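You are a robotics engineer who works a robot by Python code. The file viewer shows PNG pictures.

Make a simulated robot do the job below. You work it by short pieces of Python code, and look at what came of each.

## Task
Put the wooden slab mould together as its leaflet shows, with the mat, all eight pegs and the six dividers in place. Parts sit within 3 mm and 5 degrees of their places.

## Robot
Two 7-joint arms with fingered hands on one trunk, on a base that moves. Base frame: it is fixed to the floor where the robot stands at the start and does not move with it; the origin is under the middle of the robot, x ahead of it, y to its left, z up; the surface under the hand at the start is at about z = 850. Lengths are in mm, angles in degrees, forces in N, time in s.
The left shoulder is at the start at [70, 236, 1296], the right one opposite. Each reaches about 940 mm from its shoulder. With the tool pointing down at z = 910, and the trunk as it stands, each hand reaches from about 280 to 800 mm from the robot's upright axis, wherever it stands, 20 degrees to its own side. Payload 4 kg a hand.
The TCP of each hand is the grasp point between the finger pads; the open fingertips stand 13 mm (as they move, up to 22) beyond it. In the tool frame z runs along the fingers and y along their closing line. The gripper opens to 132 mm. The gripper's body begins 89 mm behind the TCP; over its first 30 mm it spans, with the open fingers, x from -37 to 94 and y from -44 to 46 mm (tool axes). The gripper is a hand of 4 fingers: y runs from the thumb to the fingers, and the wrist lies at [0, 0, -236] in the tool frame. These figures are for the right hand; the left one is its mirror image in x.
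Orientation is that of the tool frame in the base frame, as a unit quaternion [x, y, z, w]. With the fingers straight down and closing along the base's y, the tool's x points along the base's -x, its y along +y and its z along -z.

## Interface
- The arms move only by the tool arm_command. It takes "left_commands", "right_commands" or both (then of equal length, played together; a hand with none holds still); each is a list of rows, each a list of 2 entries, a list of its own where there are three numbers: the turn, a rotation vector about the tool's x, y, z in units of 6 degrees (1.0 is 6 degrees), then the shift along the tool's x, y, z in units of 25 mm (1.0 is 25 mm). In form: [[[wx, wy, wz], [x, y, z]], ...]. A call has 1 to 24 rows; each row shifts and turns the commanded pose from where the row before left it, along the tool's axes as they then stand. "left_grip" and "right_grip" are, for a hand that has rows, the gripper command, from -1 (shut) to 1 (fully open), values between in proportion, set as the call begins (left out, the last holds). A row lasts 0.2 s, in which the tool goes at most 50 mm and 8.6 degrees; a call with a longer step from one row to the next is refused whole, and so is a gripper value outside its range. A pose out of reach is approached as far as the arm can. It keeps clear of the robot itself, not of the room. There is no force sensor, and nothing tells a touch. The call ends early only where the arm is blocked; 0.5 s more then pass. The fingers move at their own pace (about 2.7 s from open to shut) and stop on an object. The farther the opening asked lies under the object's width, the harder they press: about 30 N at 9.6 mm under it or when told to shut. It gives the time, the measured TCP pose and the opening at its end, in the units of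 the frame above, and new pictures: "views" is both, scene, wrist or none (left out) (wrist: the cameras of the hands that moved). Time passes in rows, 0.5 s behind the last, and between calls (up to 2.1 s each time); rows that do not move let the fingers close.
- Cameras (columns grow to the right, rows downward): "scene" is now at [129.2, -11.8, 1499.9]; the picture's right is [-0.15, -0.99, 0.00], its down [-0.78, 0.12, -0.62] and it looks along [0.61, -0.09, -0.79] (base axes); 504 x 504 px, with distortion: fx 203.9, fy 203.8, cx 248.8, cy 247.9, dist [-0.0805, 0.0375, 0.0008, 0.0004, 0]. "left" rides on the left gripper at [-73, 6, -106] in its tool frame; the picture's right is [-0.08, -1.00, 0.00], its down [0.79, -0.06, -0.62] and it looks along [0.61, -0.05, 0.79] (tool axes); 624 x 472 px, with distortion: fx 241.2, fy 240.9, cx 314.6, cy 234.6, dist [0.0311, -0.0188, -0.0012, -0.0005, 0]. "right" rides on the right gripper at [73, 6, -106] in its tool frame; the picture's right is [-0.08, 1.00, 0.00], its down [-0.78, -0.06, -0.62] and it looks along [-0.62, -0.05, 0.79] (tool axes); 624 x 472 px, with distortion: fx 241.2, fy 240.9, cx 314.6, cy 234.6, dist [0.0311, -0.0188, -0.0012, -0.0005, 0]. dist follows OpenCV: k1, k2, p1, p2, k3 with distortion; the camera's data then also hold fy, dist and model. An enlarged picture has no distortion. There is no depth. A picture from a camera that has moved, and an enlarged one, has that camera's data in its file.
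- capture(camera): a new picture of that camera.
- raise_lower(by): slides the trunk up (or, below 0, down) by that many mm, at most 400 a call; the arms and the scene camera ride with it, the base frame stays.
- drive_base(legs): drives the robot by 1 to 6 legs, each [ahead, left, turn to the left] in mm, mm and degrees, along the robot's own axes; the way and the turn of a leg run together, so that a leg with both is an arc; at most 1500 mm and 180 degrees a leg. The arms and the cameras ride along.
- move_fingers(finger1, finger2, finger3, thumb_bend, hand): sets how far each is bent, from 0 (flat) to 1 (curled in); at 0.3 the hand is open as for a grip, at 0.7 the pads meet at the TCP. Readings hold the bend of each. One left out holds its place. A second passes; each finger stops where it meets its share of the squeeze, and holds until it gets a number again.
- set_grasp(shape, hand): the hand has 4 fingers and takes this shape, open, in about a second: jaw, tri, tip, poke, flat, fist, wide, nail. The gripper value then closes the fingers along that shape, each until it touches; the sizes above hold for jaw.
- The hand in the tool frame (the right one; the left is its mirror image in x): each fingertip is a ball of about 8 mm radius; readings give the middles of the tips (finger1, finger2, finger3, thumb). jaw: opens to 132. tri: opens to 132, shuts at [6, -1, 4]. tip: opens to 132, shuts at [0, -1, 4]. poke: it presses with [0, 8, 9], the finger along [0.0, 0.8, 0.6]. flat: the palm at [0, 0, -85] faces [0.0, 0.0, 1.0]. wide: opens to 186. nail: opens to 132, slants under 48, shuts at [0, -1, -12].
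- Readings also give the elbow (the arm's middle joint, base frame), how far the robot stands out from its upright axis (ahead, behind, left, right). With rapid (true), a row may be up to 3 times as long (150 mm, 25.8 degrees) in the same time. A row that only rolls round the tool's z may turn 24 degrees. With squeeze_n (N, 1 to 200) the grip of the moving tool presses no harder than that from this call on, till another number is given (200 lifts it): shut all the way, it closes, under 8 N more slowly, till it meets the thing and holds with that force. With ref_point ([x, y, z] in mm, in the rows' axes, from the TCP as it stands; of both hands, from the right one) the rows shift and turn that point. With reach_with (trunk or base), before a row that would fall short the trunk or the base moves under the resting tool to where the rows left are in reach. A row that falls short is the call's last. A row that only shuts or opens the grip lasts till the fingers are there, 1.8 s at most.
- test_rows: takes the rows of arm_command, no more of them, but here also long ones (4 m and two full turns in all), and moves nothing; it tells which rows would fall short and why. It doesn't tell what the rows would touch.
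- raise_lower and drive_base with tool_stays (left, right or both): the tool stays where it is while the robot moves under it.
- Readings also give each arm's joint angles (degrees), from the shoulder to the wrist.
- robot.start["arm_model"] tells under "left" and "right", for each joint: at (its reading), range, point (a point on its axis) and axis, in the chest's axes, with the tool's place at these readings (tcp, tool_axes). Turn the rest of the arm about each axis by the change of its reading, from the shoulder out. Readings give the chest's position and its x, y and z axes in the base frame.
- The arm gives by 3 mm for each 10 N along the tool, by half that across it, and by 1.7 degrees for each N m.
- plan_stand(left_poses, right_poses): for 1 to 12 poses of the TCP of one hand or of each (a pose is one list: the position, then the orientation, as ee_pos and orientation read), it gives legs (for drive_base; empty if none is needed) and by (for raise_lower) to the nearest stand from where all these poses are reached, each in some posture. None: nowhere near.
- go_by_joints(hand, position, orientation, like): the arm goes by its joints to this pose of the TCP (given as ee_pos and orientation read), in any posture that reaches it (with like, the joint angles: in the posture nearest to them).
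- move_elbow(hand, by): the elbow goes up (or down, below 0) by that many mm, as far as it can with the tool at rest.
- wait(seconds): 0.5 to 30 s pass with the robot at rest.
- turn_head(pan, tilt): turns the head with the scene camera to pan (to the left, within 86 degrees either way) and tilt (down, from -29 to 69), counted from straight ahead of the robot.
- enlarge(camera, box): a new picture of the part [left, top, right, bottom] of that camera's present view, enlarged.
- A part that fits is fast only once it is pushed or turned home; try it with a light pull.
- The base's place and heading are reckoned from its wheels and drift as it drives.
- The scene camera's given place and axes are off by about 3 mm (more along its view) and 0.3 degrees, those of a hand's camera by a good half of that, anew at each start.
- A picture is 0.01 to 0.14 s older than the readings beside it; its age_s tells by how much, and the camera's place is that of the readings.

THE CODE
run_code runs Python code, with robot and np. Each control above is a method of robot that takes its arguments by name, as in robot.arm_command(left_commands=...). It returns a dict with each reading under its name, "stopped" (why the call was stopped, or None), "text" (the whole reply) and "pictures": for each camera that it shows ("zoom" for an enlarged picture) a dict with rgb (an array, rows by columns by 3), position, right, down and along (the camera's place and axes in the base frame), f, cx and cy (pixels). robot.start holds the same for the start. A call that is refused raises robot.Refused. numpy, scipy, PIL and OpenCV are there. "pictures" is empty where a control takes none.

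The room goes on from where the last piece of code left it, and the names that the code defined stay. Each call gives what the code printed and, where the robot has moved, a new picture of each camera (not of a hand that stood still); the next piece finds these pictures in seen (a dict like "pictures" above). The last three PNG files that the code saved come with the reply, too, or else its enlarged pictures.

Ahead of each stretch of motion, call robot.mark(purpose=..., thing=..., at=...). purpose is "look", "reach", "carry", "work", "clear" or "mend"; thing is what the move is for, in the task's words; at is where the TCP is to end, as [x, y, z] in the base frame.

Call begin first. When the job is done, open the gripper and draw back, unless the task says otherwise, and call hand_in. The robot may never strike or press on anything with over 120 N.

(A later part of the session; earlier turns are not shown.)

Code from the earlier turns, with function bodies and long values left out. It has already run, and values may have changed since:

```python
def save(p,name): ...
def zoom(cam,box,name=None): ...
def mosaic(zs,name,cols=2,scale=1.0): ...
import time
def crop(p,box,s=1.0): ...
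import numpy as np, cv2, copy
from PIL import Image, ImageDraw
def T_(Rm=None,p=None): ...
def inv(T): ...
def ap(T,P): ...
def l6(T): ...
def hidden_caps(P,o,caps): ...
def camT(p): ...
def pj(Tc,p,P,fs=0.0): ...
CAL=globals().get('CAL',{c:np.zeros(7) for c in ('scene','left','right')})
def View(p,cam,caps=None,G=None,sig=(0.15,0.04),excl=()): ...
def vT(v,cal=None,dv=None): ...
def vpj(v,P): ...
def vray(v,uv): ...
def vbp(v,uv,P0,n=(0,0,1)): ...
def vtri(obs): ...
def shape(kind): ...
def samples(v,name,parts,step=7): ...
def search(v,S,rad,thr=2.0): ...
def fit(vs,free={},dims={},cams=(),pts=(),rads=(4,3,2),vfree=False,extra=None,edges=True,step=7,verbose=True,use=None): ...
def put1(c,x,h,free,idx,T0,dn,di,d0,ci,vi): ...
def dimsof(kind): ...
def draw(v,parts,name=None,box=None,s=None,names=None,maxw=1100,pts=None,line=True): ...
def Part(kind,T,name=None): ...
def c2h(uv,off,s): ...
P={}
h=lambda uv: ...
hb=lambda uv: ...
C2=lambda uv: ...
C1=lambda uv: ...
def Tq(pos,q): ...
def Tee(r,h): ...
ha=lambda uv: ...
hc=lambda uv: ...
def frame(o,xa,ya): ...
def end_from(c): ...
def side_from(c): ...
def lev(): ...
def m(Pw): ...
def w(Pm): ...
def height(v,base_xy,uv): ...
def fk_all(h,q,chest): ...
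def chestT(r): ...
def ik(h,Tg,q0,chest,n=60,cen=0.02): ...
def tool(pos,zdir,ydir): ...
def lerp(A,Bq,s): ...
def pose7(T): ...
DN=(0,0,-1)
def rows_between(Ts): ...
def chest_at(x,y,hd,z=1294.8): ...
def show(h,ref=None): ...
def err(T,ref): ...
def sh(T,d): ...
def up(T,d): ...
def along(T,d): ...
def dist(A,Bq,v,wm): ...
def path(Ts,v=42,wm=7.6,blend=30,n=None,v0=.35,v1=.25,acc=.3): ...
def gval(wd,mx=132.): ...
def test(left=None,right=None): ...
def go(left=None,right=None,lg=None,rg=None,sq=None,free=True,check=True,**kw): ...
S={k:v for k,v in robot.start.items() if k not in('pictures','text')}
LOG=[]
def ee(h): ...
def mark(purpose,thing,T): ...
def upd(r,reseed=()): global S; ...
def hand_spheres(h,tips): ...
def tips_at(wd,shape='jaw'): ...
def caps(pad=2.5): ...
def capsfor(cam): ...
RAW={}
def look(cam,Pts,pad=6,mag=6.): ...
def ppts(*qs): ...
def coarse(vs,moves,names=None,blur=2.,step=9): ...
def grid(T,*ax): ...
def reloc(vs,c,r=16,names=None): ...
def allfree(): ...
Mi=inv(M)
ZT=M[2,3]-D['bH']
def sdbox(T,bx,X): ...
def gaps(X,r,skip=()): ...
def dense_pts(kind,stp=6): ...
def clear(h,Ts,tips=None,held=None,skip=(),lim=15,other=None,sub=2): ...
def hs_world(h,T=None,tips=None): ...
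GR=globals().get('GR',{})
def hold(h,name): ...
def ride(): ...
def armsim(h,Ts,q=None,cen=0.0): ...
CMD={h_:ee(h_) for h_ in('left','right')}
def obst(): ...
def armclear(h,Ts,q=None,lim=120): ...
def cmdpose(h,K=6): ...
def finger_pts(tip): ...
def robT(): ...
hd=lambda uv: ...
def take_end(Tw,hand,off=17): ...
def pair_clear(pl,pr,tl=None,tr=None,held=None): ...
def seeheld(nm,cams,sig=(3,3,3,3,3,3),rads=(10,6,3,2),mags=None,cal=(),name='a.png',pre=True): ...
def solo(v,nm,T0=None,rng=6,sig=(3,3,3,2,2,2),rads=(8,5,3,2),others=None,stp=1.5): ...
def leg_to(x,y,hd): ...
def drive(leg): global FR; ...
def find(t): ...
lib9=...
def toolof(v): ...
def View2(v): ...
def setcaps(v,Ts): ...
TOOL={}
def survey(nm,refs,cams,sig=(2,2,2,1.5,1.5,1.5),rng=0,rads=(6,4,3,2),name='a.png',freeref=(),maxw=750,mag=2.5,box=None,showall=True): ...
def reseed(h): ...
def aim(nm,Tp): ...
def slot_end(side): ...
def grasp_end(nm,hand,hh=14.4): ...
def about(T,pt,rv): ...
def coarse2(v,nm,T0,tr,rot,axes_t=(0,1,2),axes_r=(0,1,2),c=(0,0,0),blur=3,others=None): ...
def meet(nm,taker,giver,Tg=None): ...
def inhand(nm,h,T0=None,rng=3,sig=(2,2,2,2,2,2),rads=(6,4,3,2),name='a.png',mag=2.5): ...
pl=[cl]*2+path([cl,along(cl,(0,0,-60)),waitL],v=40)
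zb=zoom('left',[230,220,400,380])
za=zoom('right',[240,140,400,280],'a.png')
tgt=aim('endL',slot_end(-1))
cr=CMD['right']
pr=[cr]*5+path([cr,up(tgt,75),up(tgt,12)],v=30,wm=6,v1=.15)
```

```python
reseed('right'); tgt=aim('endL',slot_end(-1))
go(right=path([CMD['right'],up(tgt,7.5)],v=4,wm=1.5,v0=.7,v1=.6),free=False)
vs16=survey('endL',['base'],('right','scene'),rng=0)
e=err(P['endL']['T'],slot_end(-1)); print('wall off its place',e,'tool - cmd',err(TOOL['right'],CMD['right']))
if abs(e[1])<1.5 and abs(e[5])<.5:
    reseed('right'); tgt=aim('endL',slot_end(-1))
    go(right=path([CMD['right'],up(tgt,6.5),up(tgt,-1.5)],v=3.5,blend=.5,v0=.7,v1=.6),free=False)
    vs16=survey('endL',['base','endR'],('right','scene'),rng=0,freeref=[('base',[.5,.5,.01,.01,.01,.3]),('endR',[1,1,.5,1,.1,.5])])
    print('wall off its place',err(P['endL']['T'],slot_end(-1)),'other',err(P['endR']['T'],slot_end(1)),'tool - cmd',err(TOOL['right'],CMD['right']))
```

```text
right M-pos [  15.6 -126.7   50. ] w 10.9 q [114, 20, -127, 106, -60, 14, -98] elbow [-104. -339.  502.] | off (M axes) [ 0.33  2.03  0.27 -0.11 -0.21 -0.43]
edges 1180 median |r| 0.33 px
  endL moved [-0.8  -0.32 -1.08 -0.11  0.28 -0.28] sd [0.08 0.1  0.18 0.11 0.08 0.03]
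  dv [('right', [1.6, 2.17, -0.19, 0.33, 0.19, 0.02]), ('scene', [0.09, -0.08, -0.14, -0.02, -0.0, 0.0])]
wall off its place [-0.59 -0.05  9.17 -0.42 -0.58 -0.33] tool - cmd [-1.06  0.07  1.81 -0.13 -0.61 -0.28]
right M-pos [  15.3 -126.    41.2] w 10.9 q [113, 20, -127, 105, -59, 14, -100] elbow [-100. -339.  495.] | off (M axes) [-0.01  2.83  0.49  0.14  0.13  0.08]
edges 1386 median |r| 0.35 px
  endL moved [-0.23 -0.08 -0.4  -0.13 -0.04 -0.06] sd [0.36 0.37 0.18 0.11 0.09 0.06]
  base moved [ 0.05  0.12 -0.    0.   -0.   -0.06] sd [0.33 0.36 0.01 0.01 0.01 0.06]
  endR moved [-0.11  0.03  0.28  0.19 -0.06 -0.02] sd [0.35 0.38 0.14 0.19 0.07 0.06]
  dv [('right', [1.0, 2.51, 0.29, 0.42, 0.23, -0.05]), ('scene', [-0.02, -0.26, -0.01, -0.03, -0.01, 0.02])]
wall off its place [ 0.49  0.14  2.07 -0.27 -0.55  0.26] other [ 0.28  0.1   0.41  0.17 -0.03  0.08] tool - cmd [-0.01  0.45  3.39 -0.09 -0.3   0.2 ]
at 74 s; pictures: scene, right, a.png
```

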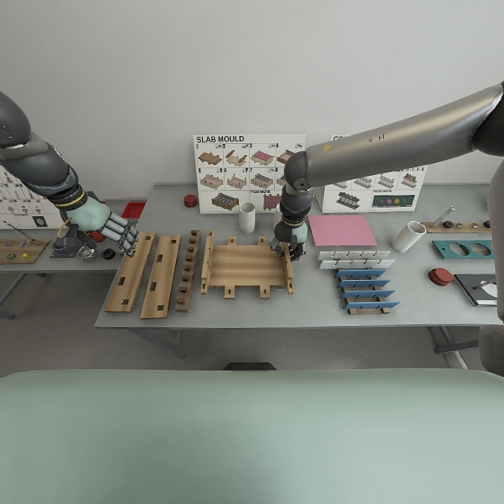

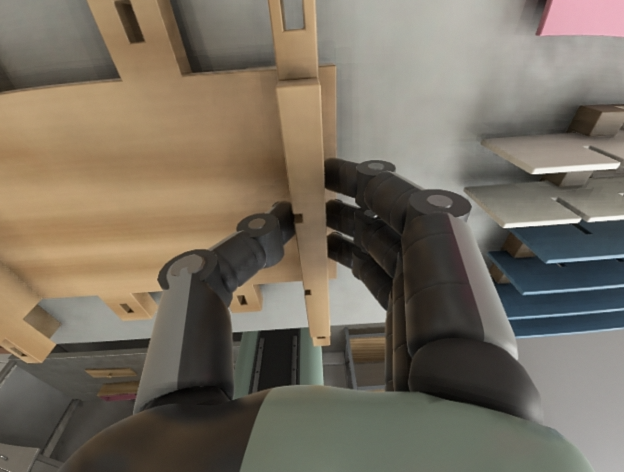

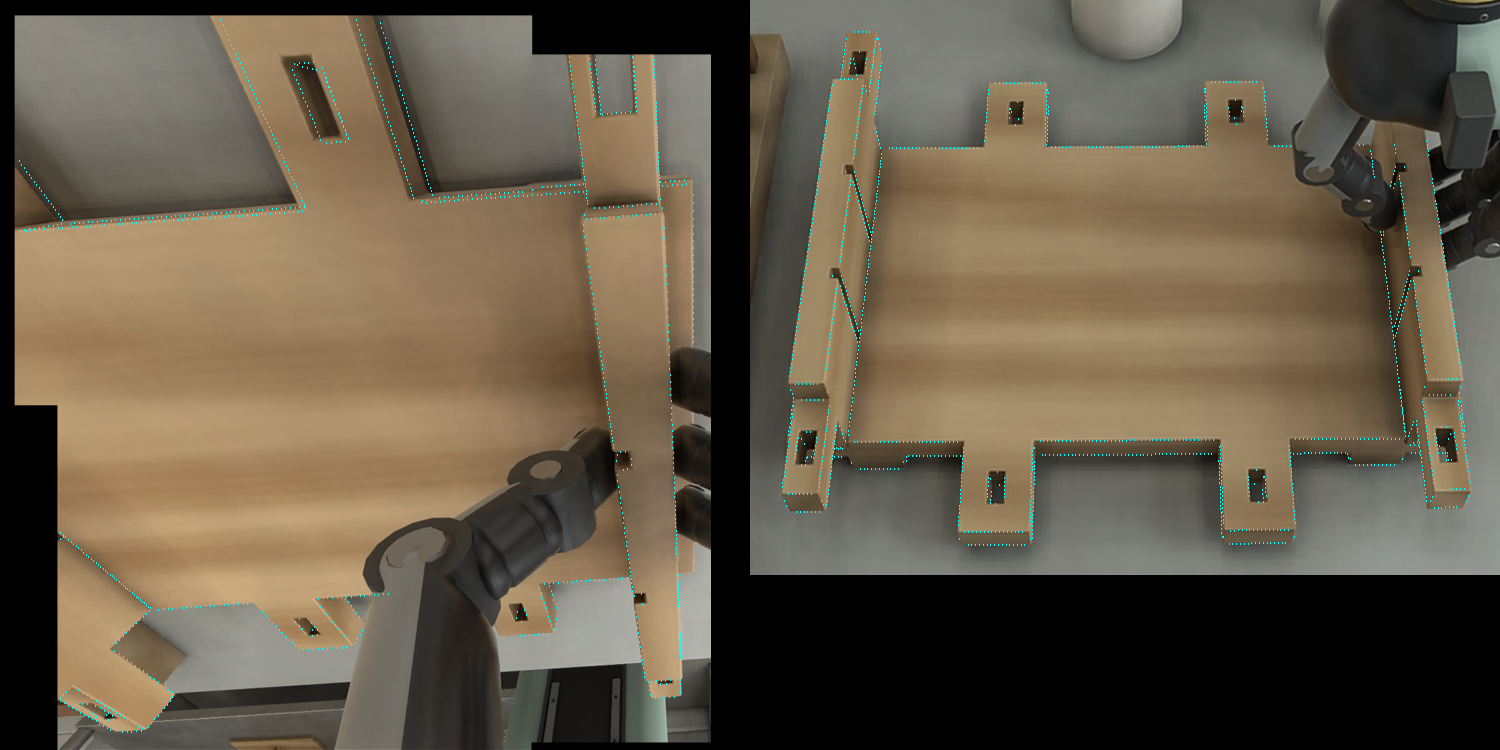

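```python
lib10=r'''
def score(v,parts,names,blur=1.0):
    SS=[q for q in (samples(v,nm,parts,5) for nm in names) if q]
    if not SS: return 0
    t=0
    for q in SS: search(v,q,2.);t+=(np.sqrt(q['g'])*q['good']*np.exp(-.5*(q['off']/.8)**2)).sum()
    return t
def lockview(v,parts,refs,rng=4.):
    """find the view's own offset against the standing parts, from several starts"""
    best=None
    SS=[q for q in (samples(v,nm,parts,10) for nm in refs) if q]
    if not SS: return
    Pw=np.vstack([q['P'] for q in SS]);nn=np.vstack([q['n'] for q in SS]);im=cv2.GaussianBlur(v['im'].astype('float32'),(0,0),2.)
    gx=cv2.Sobel(im,cv2.CV_32F,1,0)/8;gy=cv2.Sobel(im,cv2.CV_32F,0,1)/8;H,W=v['ok'].shape;a=np.arange(-rng,rng+.01,.8);c=[]
    for x in a:
        for y in a:
            for z in a:
                uv=np.round(pj(vT(v,dv=np.array([x,y,z,0,0,0.])),v['p'],Pw,CAL[v['cam']][6])[0]).astype(int);i=np.clip(uv[:,0],0,W-1);j=np.clip(uv[:,1],0,H-1)
                c.append(((np.sqrt(np.linalg.norm(gx[j,i]*nn[:,:1]+gy[j,i]*nn[:,1:],axis=1))*v['ok'][j,i]).sum(),x,y,z))
    c.sort(reverse=True);st=[]
    for q in c:
        if all(np.linalg.norm(np.array(q[1:])-s)>1.5 for s in st): st.append(np.array(q[1:]))
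        if len(st)==4: break
    for s in st:
        v['dv'][:]=np.r_[s,0,0,0];fit([(v,parts)],[],rads=(6,3,2),vfree=True,use=refs,verbose=False,step=10);sc=score(v,parts,refs)
        if best is None or sc>best[0]: best=(sc,v['dv'].copy())
    v['dv'][:]=best[1]
'''
open('lib10.py','w').write(lib10); exec(lib10)
lib9=lib9.replace("            fit([(v,pr_)],[],rads=(8,4) if v['cam']!='scene' else (4,),vfree=True,use=refs,verbose=False);setcaps(v,{})",
"            if v['cam']=='scene': fit([(v,pr_)],[],rads=(4,2),vfree=True,use=refs,verbose=False)\n            else: lockview(v,pr_,refs)\n            setcaps(v,{})").replace("TOOL={}","TOOL=globals().get('TOOL',{})").replace("(1.2,.15); return v","(1.8,.2); return v").replace("rads=(6,4,3,2),name='a.png',freeref","rads=(4,3,2),name='a.png',freeref")
exec(lib9); open('lib9.py','w').write(lib9)
t0=time.time()
vs16=survey('endL',['base','endR'],('right','scene'),rng=2,freeref=[('base',[.5,.5,.01,.01,.01,.3]),('endR',[1,1,.5,1,.1,.5])])
print(time.time()-t0,'wall off its place',err(P['endL']['T'],slot_end(-1)),'other',err(P['endR']['T'],slot_end(1)),'tool - cmd',err(TOOL['right'],CMD['right']))
```

```text
edges 1547 median |r| 0.28 px
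  endL moved [ 0.3   0.11  0.16 -0.01 -0.01  0.09] sd [0.36 0.38 0.13 0.11 0.06 0.06]
  base moved [ 0.1   0.11  0.   -0.   -0.    0.09] sd [0.33 0.37 0.01 0.01 0.01 0.06]
  endR moved [ 0.03  0.01 -0.02  0.18 -0.02  0.01] sd [0.36 0.39 0.13 0.19 0.06 0.06]
  dv [('right', [1.8, 1.12, 2.04, 0.02, -0.02, -0.03]), ('scene', [-0.01, -0.06, -0.02, -0.01, -0.02, 0.01])]
10.249172925949097 wall off its place [-0.86 -0.04  0.58 -0.05 -0.17  0.  ] other [ 0.36 -0.02  0.38 -0.01 -0.01  0.  ] tool - cmd [-0.76  0.18  1.7   0.12  0.08  0.01]
at 74 s; pictures: a.png
```

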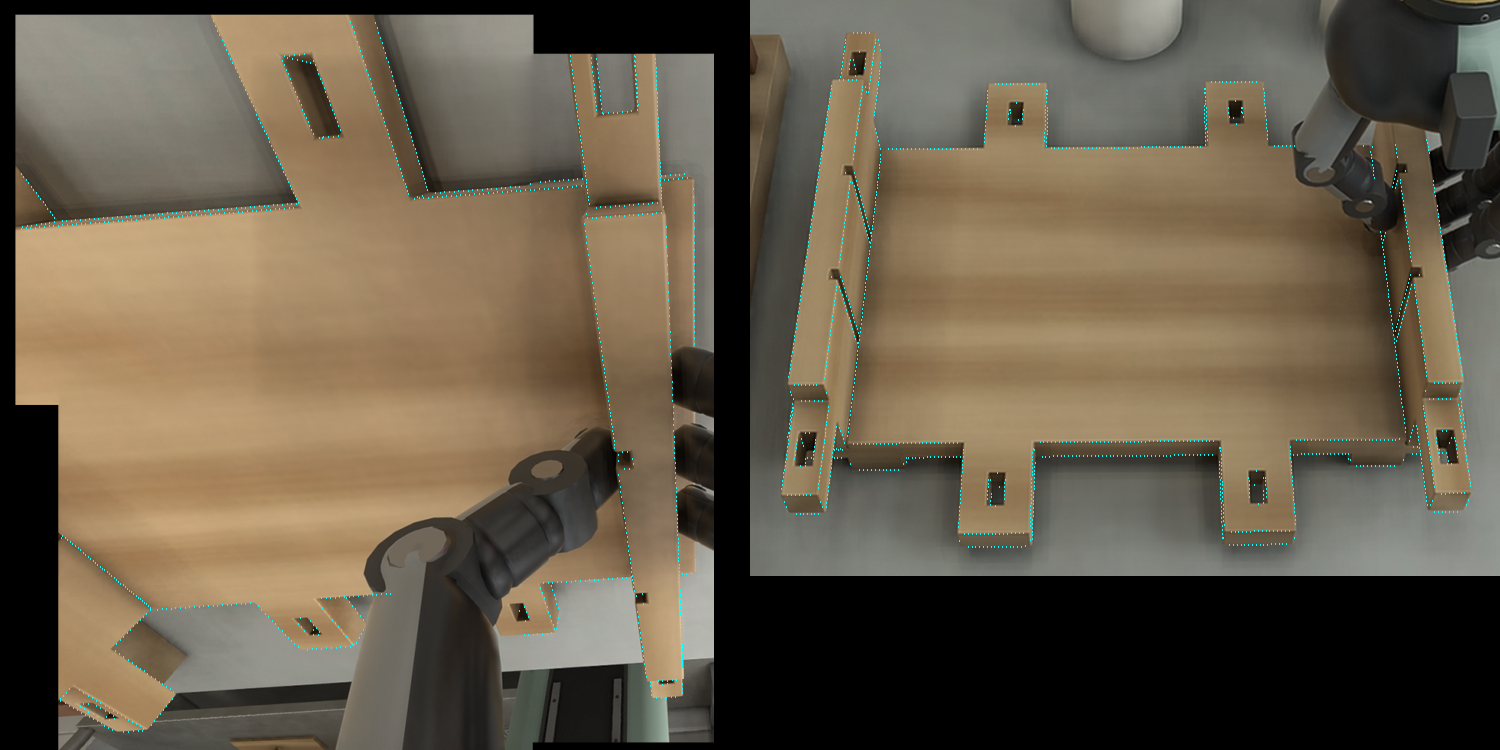

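```python
c=CMD['right']; cp=up(c,-1.5)
mark('work','end wall',cp); go(right=[cp],free=False)
del GR['endL']
Gm=P['mat']['T']@tool([0,0,-10],DN,(-1,0,0))
pr=[cp,up(cp,1.5),up(cp,3)]+path([up(cp,3),up(c,60),up(Gm,110)],blend=40)
clear('right',pr[3:],tips_at(132),lim=40); armclear('right',pr)
mark('reach','mat',Gm)
go(right=pr,rg=1.0,free=False)
r=upd(robot.set_grasp(shape='wide',hand='right')); print(S['right_fingertips'],S['right_gripper_width'],S['right_bend'])
vs17=survey('mat',['l0','l1','k3'],('right','scene'),sig=(1,1,1,.05,.05,.5),rng=0)
print(l6(Mi@P['mat']['T']),'tool - cmd',err(TOOL['right'],CMD['right']))
```

```text
right M-pos [  15.2 -126.    41.1] w 10.9 q [113, 20, -127, 105, -59, 14, -100] elbow [-100. -339.  495.] | off (M axes) [-0.11  2.81  1.89  0.15  0.01  0.09]
right gaps: hand-tubeB 30.3@6, hand-endL 30.6@4 of 15
right arm gaps: [] end q [ 109.   32. -130.   62.  -70.   28.  -61.] miss 0.0
right M-pos [ 164.  -369.6   85.7] w 131.9 q [108, 32, -130, 61, -71, 28, -62] elbow [-122. -406.  462.] | off (M axes) [ 1.98  0.68 -3.58 -0.01  0.71  0.08]
[[22.6, 99.7, -10.5], [0.5, 101.0, -10.9], [-23.1, 99.8, -10.6], [0.6, -100.2, -15.4]] 183.2 [0.04, 0.05, 0.04, 0.0]
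edges 1562 median |r| 0.32 px
  mat moved [ 0.31 -0.16  0.29 -0.01 -0.01 -0.06] sd [0.1  0.17 0.16 0.04 0.05 0.08]
  dv [('right', [2.94, 0.42, -1.86, 0.18, -0.4, -0.31]), ('scene', [0.08, 0.09, 0.0, 0.02, -0.01, 0.01])]
[ 162.32 -370.48  -10.46   -0.01   -0.01   -0.09] tool - cmd [-0.26  1.01 -1.69 -0.29  0.26  0.1 ]
at 82 s; pictures: scene, right, a.png
```

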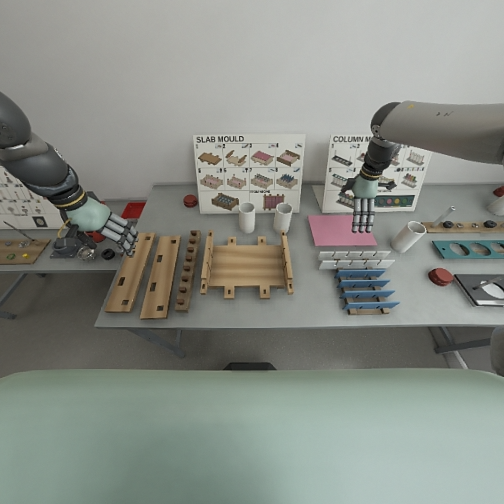

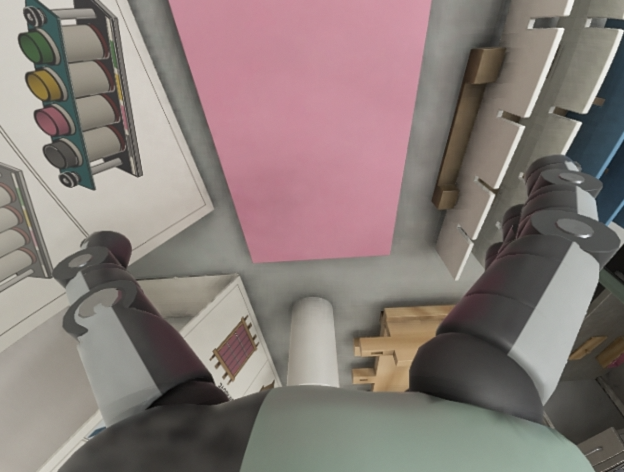

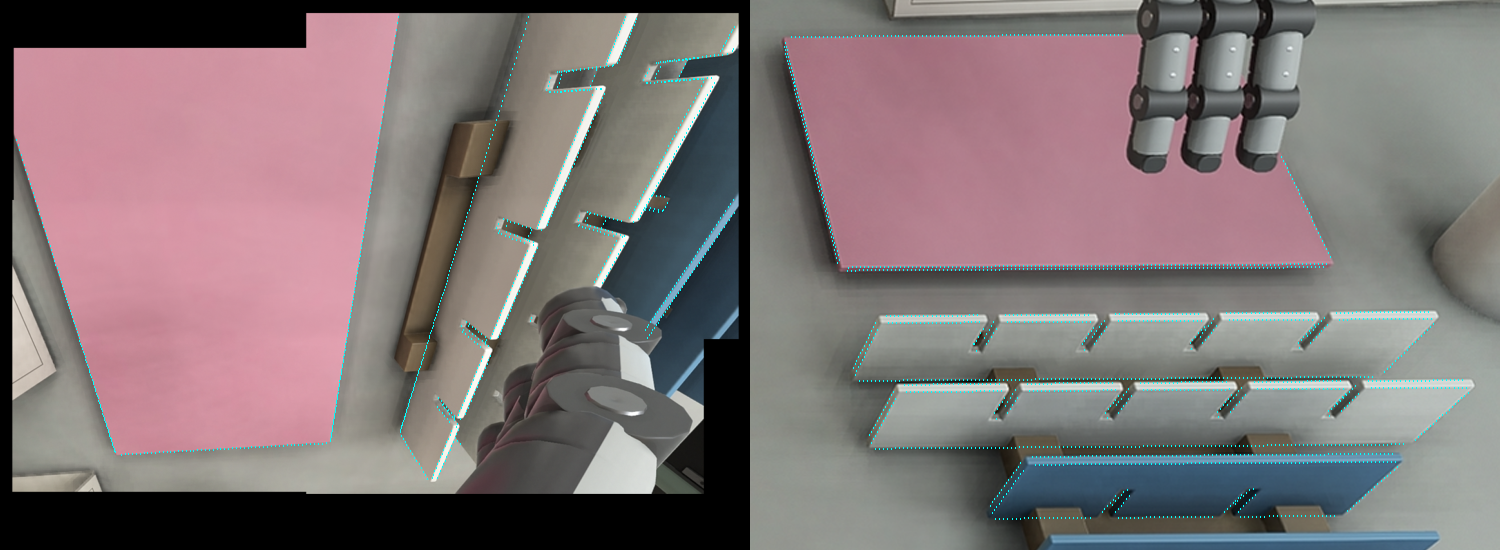

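```python
reseed('right'); v=vs17[0]; vr=RAW['right']; vr['dv'][:]=v['dv']
print('leaflet edge',m(vbp(vr,[(215,209),(170,5)],ZT)),'rack end',m(vbp(vr,[(470,50),(433,205)],ZT+22)))
T1=P['mat']['T']@tool([0,0,10],DN,(-1,0,0))
mark('reach','mat',Gm)
go(right=path([CMD['right'],T1],v=22),rg=gval(170,186),free=False); print(S['right_fingertips'],S['right_bend'])
vs18=survey('mat',['l0','l1'],('right','scene'),sig=(.5,.5,.5,.05,.05,.3),rng=0)
print('tips in mat frame',ap(inv(P['mat']['T'])@TOOL['right'],S['right_fingertips']).round(1).tolist(),'tool - cmd',err(TOOL['right'],CMD['right']))
vr=RAW['right']; TRn=toolof(vr); save(crop(vr['p'],[0,100,624,420],2),'b.png')
```

```text
leaflet edge [[ 268.88 -315.67  -26.62]
 [ 247.52 -469.59  -26.63]] rack end [[  56.19 -432.34   -4.62]
 [  53.62 -317.4    -4.62]]
right M-pos [ 162.7 -369.3   -2.2] w 171.2 q [98, 31, -128, 59, -63, 24, -60] elbow [-111. -404.  410.] | off (M axes) [ 0.42  1.17 -1.78  0.46  0.2   0.21]
[[22.4, 92.3, -7.2], [0.0, 92.7, -7.5], [-22.7, 93.0, -7.5], [0.0, -94.7, -9.4]] [0.13, 0.12, 0.12, 0.0]
edges 990 median |r| 0.26 px
  mat moved [-0.36  0.22  0.03 -0.01 -0.01  0.06] sd [0.14 0.19 0.15 0.04 0.05 0.1 ]
  dv [('right', [2.25, 0.58, -0.45, 0.24, -0.31, -0.1]), ('scene', [0.15, 0.09, 0.03, 0.0, -0.01, -0.01])]
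tips in mat frame [[-92.3, -20.3, 16.1], [-92.7, 2.1, 16.5], [-93.1, 24.8, 16.6], [94.7, 2.3, 18.2]] tool - cmd [-0.41  2.45 -1.06  0.21  0.05  0.11]
at 84 s; pictures: scene, right, a.png, b.png
```

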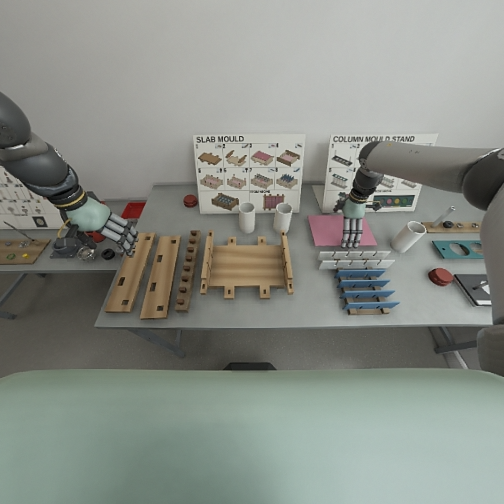

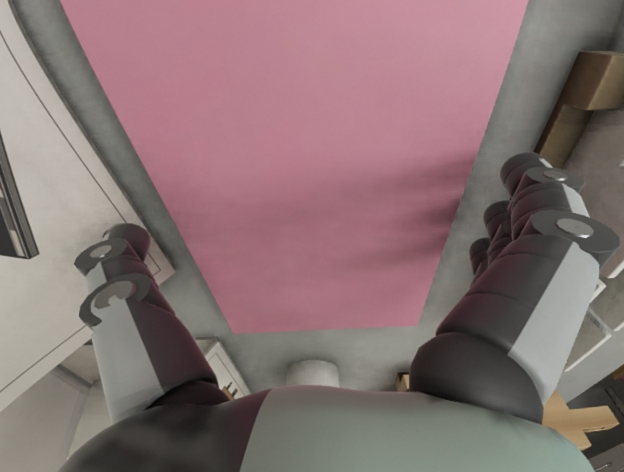

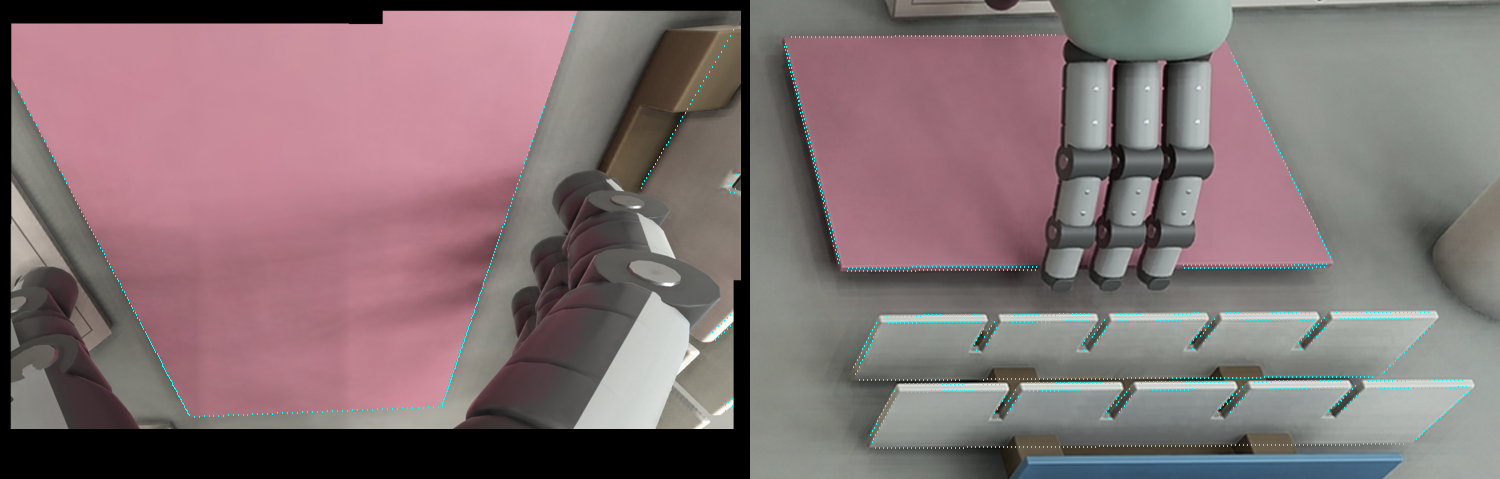

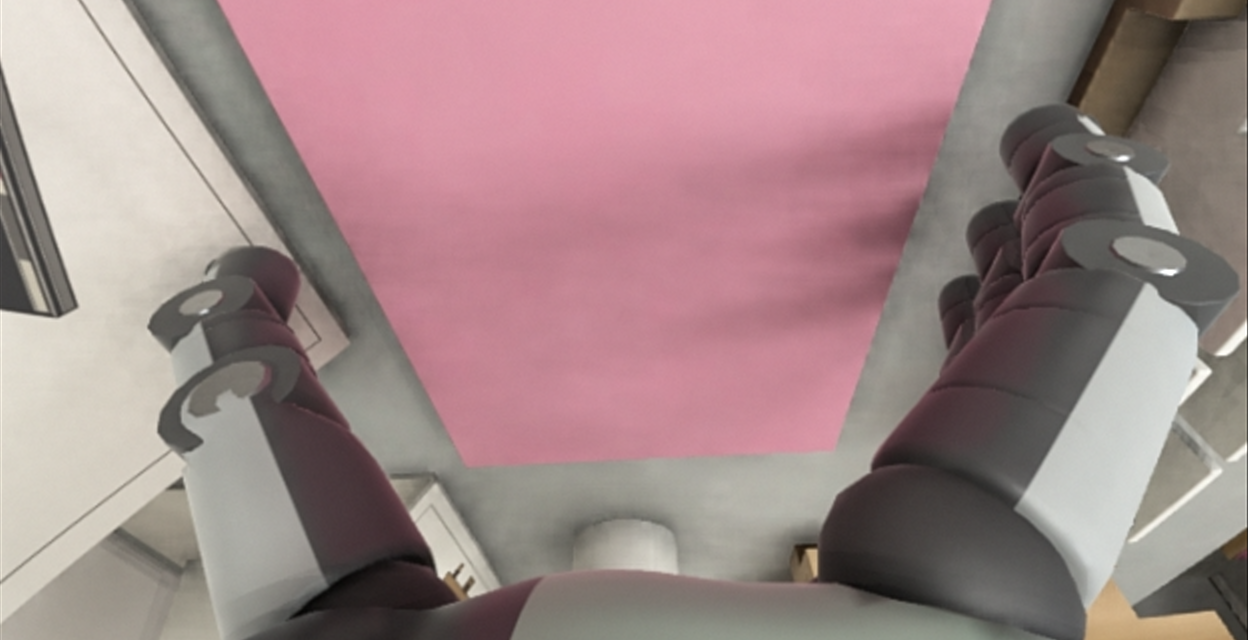

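```python
vr['dv'][:]=vs18[0]['dv']; TRn=toolof(vr); cc=lambda uv:np.array(uv)/2+[0,100]
print('leaflet edge',m(vbp(vr,cc([(349,343),(108,0)]),ZT)))
print('f',ap(inv(TRn),vbp(vr,cc([(1108,150),(1148,255)]),ap(TRn,[33,0,0]),TRn[:3,0])),'t',ap(inv(TRn),vbp(vr,cc([(200,303),(225,390)]),ap(TRn,[10.5,0,0]),TRn[:3,0])))
reseed('right'); Gm=P['mat']['T']@tool([-0.7,0,-7.0],DN,(-1,0,0))
go(right=path([CMD['right'],Gm],v=9,v0=.6,v1=.5),free=False)
vs19=survey('mat',['l0','l1'],('right',),sig=(.3,.3,.3,.05,.05,.3),rng=0,name=None)
print('tips in mat frame',ap(inv(P['mat']['T'])@TOOL['right'],S['right_fingertips']).round(1).tolist(),'tool - cmd',err(TOOL['right'],CMD['right']))
Image.new('RGB',(8,8)).save('n.png')
```

```text
leaflet edge [[ 271.8  -313.22  -26.62]
 [ 278.34 -429.59  -26.62]]
f [[ 33.    82.9  -27.23]
 [ 33.    67.11 -55.01]] t [[ 10.5  -89.54 -25.98]
 [ 10.5  -67.77 -50.  ]]
right M-pos [ 161.6 -371.9  -18.9] w 171.4 q [96, 31, -128, 58, -62, 23, -60] elbow [-106. -407.  401.] | off (M axes) [ 0.33 -1.6  -1.51  0.47  0.21  0.15]
edges 493 median |r| 0.36 px
  mat moved [ 0.06  0.08 -0.03 -0.03 -0.02 -0.03] sd [0.17 0.26 0.19 0.05 0.05 0.09]
  dv [('right', [2.79, 0.9, -1.13, 0.08, -0.27, -0.1])]
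tips in mat frame [[-93.7, -24.3, -0.2], [-94.1, -1.9, 0.2], [-94.5, 20.8, 0.3], [93.3, -1.5, 1.6]] tool - cmd [-0.7  -1.6  -0.61  0.27  0.14  0.08]
at 84 s; pictures: scene, right, n.png
```

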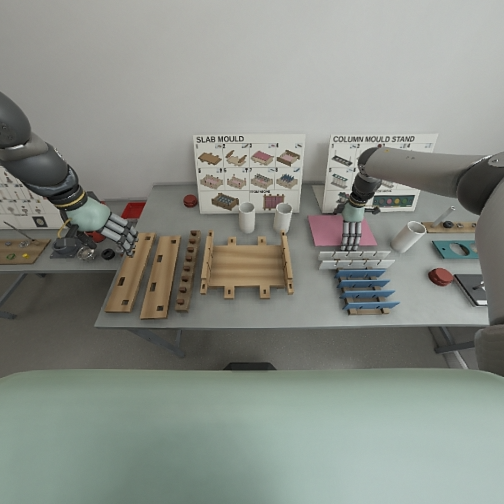

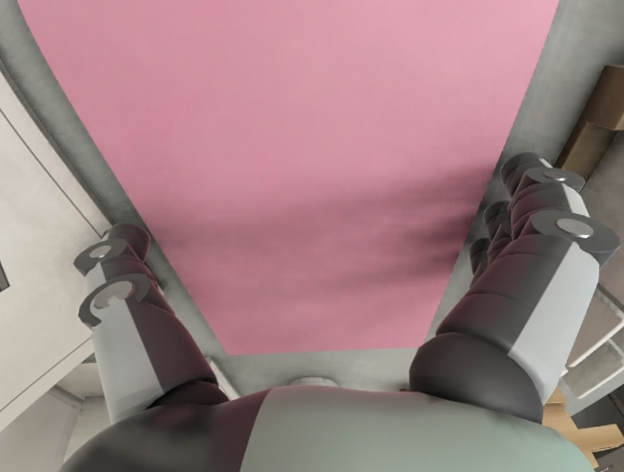

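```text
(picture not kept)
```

```python
c=CMD['right']
go(right=[c]*4,rg=-1.0,sq=15,free=False); print(S['right_fingertips'])
vs20=survey('mat',['l0','l1'],('right','scene'),sig=(1,1,1,.5,.5,.5),rng=0)
print('tips in mat frame',ap(inv(P['mat']['T'])@TOOL['right'],S['right_fingertips']).round(1).tolist(),'tool - cmd',err(TOOL['right'],CMD['right']),l6(Mi@P['mat']['T']))
```

```text
right M-pos [ 160.5 -371.1  -18.3] w 155.9 q [97, 31, -128, 58, -62, 23, -60] elbow [-106. -407.  401.] | off (M axes) [-0.72 -0.88 -0.91  0.47  0.21  0.15]
[[23.8, 84.7, -0.7], [0.2, 84.3, -1.3], [-23.4, 84.9, -1.1], [-0.2, -86.8, -4.8]]
edges 981 median |r| 0.19 px
  mat moved [-0.26 -0.01  0.31 -0.01 -0.18  0.09] sd [0.15 0.2  0.16 0.09 0.11 0.08]
  dv [('right', [1.81, 0.19, -1.25, 0.18, -0.31, -0.27]), ('scene', [0.06, 0.1, 0.01, 0.01, 0.0, -0.01])]
tips in mat frame [[-86.7, -25.2, -5.0], [-86.3, -1.6, -4.3], [-86.9, 22.0, -4.4], [84.8, -1.2, -1.4]] tool - cmd [-1.48 -1.34  1.39  0.22 -0.02  0.05] [ 161.76 -370.19  -10.15   -0.07   -0.22    0.03]
at 86 s; pictures: scene, right, a.png
```

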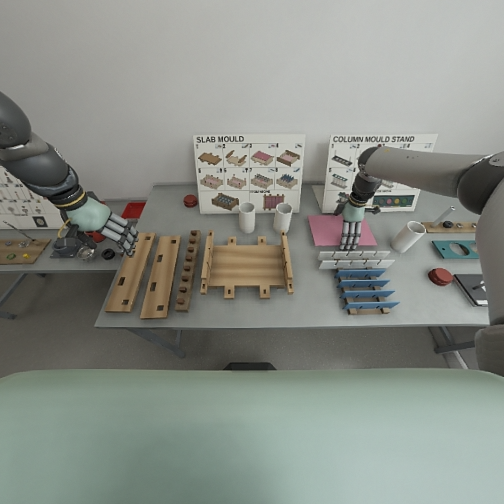

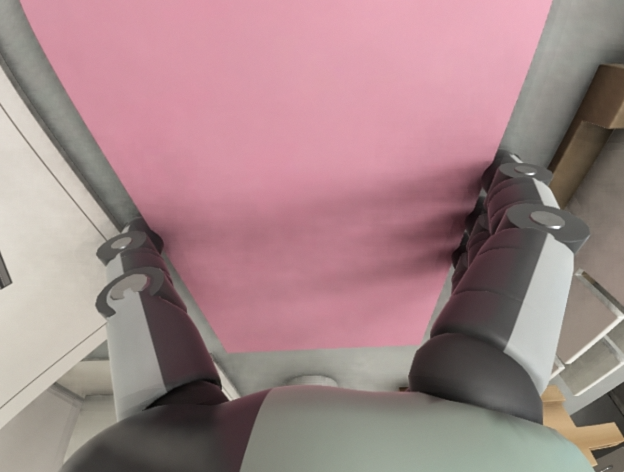

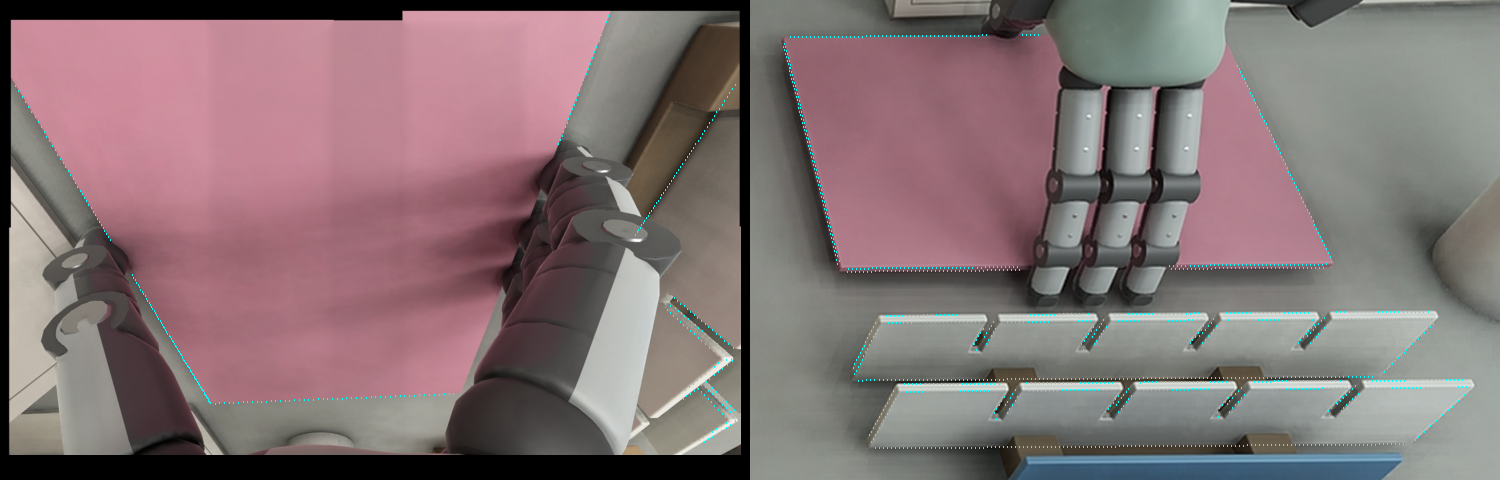

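```python
GR['mat']=('right',inv(TOOL['right'])@P['mat']['T']); g0=GR['mat'][1].copy()
def slot_mat(): return P['base']['T']@T_(None,[0,0,3.0])
mark('carry','mat',aim('mat',slot_mat()))
go(right=path([c,up(c,22)],v=10,v0=.4,v1=.6),free=False); print(S['right_fingertips'])
vs21=survey('mat',['l0','l1'],('right','scene'),sig=(2,2,2,2,2,1),rng=3,rads=(6,4,3,2))
print('slip',l6(inv(g0)@GR['mat'][1]),'tips',ap(inv(GR['mat'][1]),S['right_fingertips']).round(1).tolist(),l6(Mi@P['mat']['T']))
```

```text
right M-pos [ 161.9 -371.6    3.3] w 156.0 q [99, 32, -128, 59, -64, 24, -60] elbow [-113. -410.  413.] | off (M axes) [ 0.68 -1.32 -1.31  0.47  0.21  0.15]
[[23.3, 83.0, -0.2], [0.2, 84.3, -1.3], [-22.9, 83.7, -1.2], [-0.2, -86.8, -4.8]]
edges 968 median |r| 0.26 px
  mat moved [-0.67 -0.82 -0.02  0.29 -0.01 -0.11] sd [0.12 0.2  0.15 0.07 0.11 0.07]
  dv [('right', [1.98, -0.34, -0.26, 0.22, -0.4, -0.22]), ('scene', [0.03, 0.16, -0.04, 0.01, 0.0, -0.01])]
slip [ 0.46  0.2  -0.79  0.24 -0.06 -0.06] tips [[-85.4, -25.0, -4.6], [-86.8, -1.9, -3.4], [-86.2, 21.2, -3.5], [84.3, -1.3, -0.7]] [ 163.45 -370.32   11.1     0.19   -0.41    0.01]
at 87 s; pictures: scene, right, a.png
```

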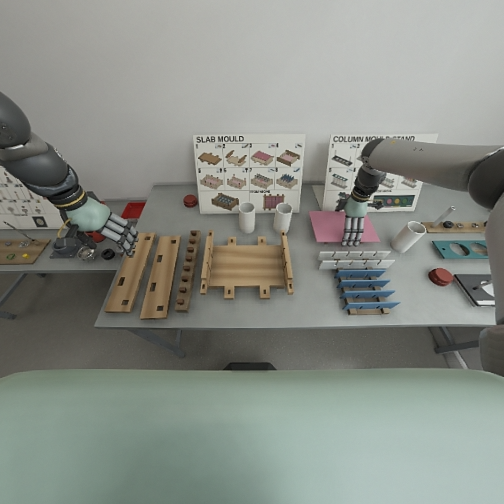

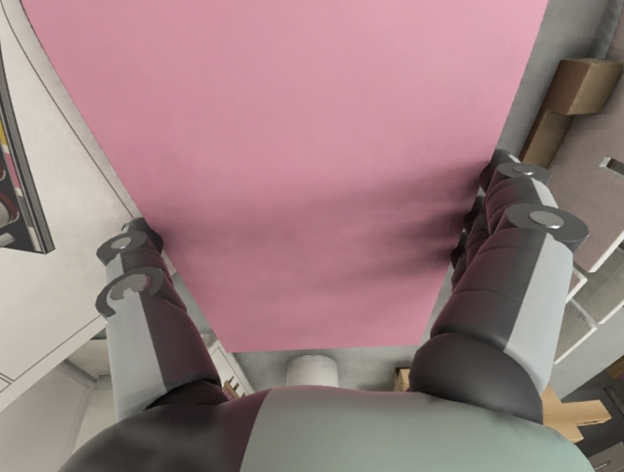

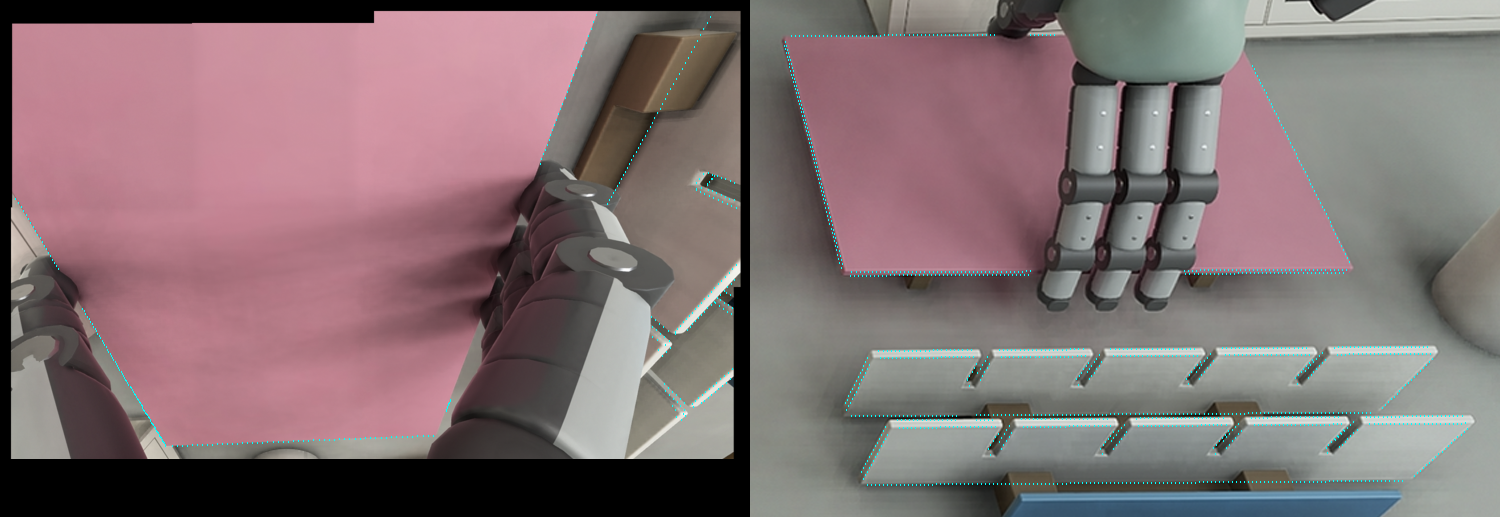

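```python
reseed('right'); tgt=aim('mat',slot_mat()); c=CMD['right']
pp=path([c,sh(c,(-15,0,50)),sh(tgt,(25,-330,88)),sh(tgt,(0,-40,85)),up(tgt,60)],v=32,blend=[20,50,25],acc=.22,v0=.25,v1=.15); print(len(pp))
b=clear('right',pp,held='mat',lim=40); armclear('right',pp)
assert min(v for k,(v,i) in b.items())>5
go(right=pp,free=False); print(S['right_fingertips'])
g0=GR['mat'][1].copy()
vs22=survey('mat',['base','endL','endR'],('right','scene'),sig=(2,2,2,2,2,1),rng=3,rads=(6,4,3,2))
print('slip',l6(inv(g0)@GR['mat'][1]),'tips',ap(inv(GR['mat'][1]),S['right_fingertips']).round(1).tolist(),'off',err(P['mat']['T'],slot_mat()))
```

```text
20
right gaps: part-endL 7.3@19, part-endR 7.7@19, hand-endL 22.9@14, hand-divrack 24.1@0, hand-l1 27.4@2, hand-table 31.8@0, hand-l0 37.2@4, part-l1 39.4@4, part-divrack 40.0@0 of 19
right arm gaps: [] end q [ 110.    6. -118.   99.  -61.   17.    1.] miss 0.0
right M-pos [-0.4 -0.9 55.9] w 155.2 q [104, 8, -110, 97, -70, 12, -2] elbow [ -78. -268.  459.] | off (M axes) [ 2.11  0.55 -2.03  0.06  0.41 -0.09]
[[23.3, 83.0, -0.2], [0.2, 84.3, -1.3], [-22.9, 83.7, -1.2], [-0.2, -86.8, -4.8]]
edges 887 median |r| 0.26 px
  mat moved [-0.53 -0.4   0.68 -0.03  0.01 -0.08] sd [0.24 0.15 0.35 0.15 0.12 0.08]
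  dv [('right', [1.4, -0.78, -1.14, 0.03, -0.01, 0.06]), ('scene', [-0.09, 0.05, -0.11, 0.0, -0.01, 0.04])]
slip [ 0.26  0.4  -0.84 -0.02  0.02 -0.02] tips [[-85.7, -25.5, -3.7], [-87.0, -2.4, -2.6], [-86.5, 20.7, -2.7], [84.1, -1.7, 0.2]] off [ 0.87  0.06 58.68 -0.07  0.34 -0.07]
at 92 s; pictures: scene, right, a.png
```

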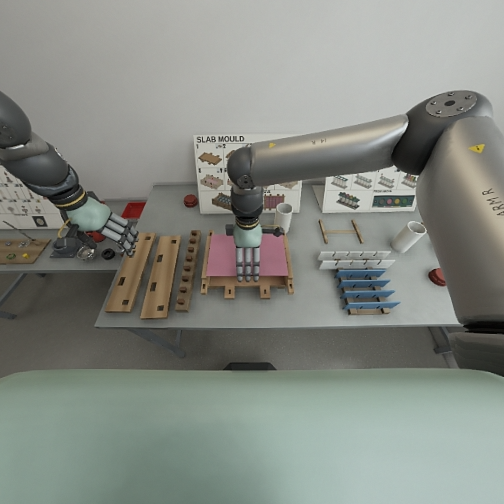

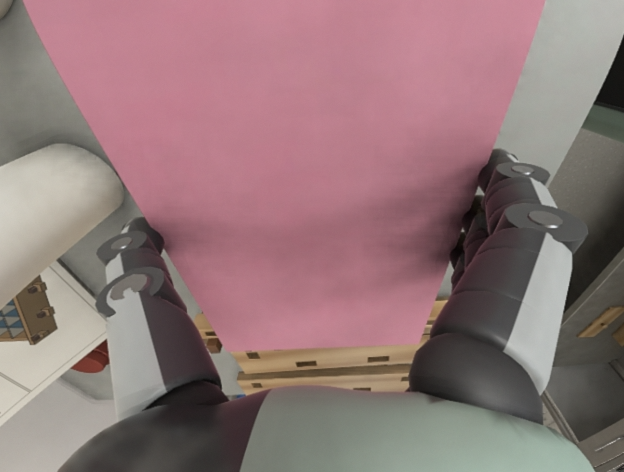

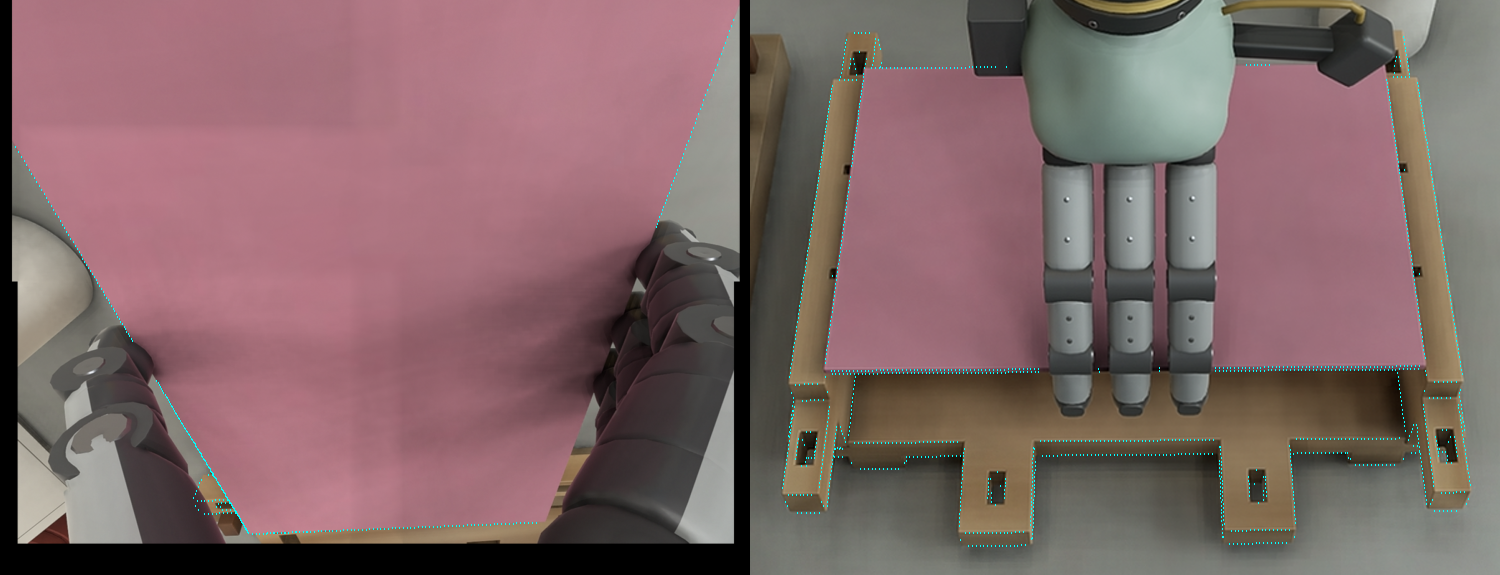

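```python
reseed('right'); tgt=aim('mat',slot_mat())
go(right=path([CMD['right'],up(tgt,48),up(tgt,5)],v=11,blend=2,v0=.4,v1=.4),free=False)
g0=GR['mat'][1].copy()
vs22=survey('mat',['base','endL','endR'],('right','scene'),sig=(2,2,2,2,2,1),rng=2,rads=(5,3,2),freeref=[('endL',[1,1,.5,1,.1,.5]),('endR',[1,1,.5,1,.1,.5])])
print('slip',l6(inv(g0)@GR['mat'][1]),'tips',ap(inv(GR['mat'][1]),S['right_fingertips']).round(1).tolist(),'off',err(P['mat']['T'],slot_mat()))
```

```text
right M-pos [-2.2 -1.   1.9] w 154.8 q [99, 7, -114, 94, -66, 7, -3] elbow [ -71. -258.  428.] | off (M axes) [ 0.58  0.8  -1.88 -0.1   0.08 -0.03]
edges 1331 median |r| 0.34 px
  mat moved [ 0.26  0.75 -0.49  0.07  0.01 -0.09] sd [0.12 0.3  0.1  0.09 0.11 0.07]
  endL moved [ 0.31  0.64 -0.25  0.6   0.05  0.05] sd [0.3  0.21 0.42 0.22 0.08 0.05]
  endR moved [ 0.08 -0.2   0.19 -0.26 -0.   -0.04] sd [0.12 0.19 0.21 0.23 0.07 0.05]
  dv [('right', [1.27, -1.33, -0.26, 0.05, 0.06, -0.05]), ('scene', [-0.07, 0.03, -0.03, 0.0, -0.02, 0.01])]
slip [ 0.29  1.7  -0.47  0.1   0.02 -0.11] tips [[-85.7, -27.4, -2.6], [-86.9, -3.5, -3.5], [-86.8, 18.9, -2.3], [83.8, -3.3, 0.7]] off [ 0.92  2.54  4.48  0.    0.02 -0.16]
at 93 s; pictures: scene, right, a.png
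```

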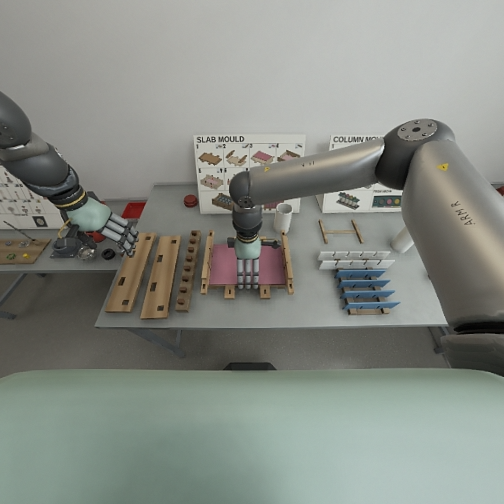

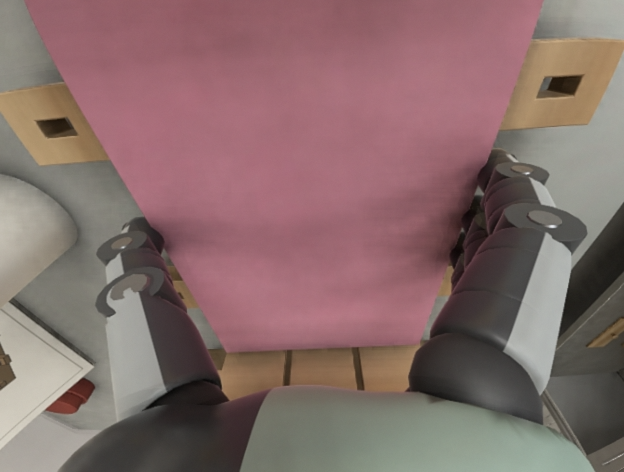

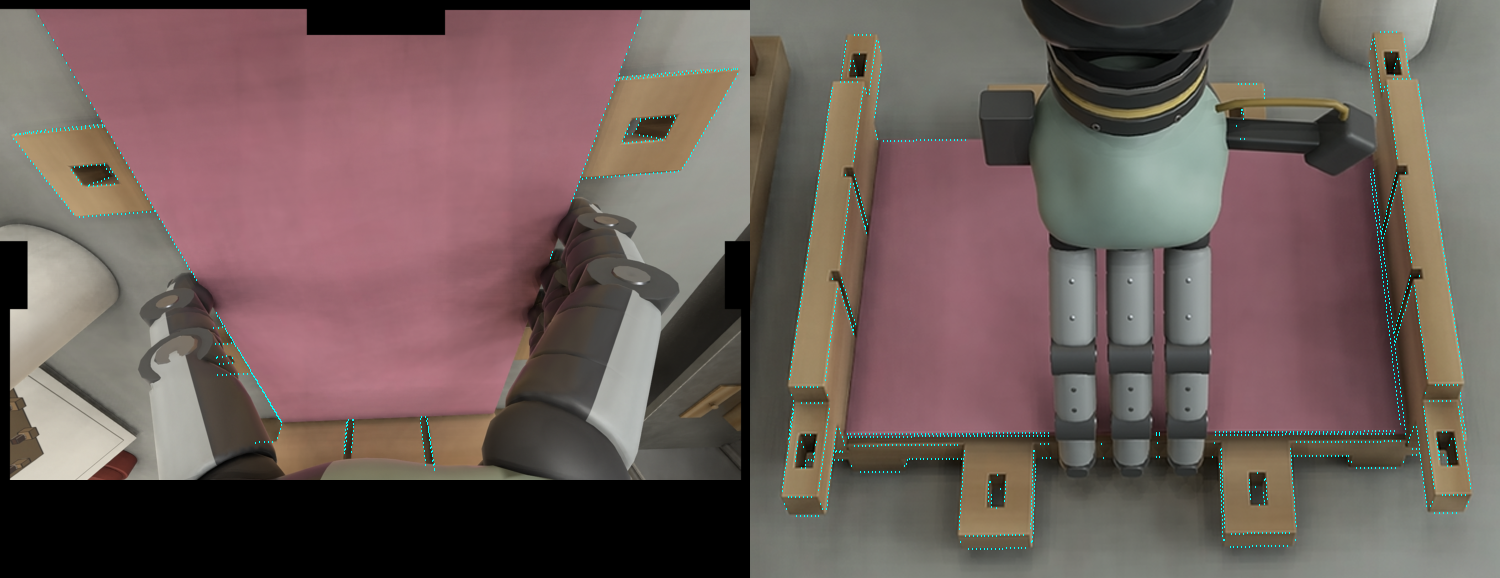

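```python
v=vs22[1]; B0=P['base']['T']
def closeup(v,Pw,half=35,s=8,names=None,line=False,pts=None):
    u=vpj(v,Pw)[0]; return draw(v,P,box=[u[0]-half,u[1]-half,u[0]+half,u[1]+half],s=s,names=names,line=line,pts=pts)
cs=[ap(B0,[-75,119,6]),ap(B0,[-75,-119,6])]
mk=ap(B0,[[-78.2,119.16,7.5],[-78.2,-119.16,7.5]])
mosaic([closeup(v,c_,pts=mk) for c_ in cs],'a.png')
```

```text
at 93 s; pictures: a.png
```

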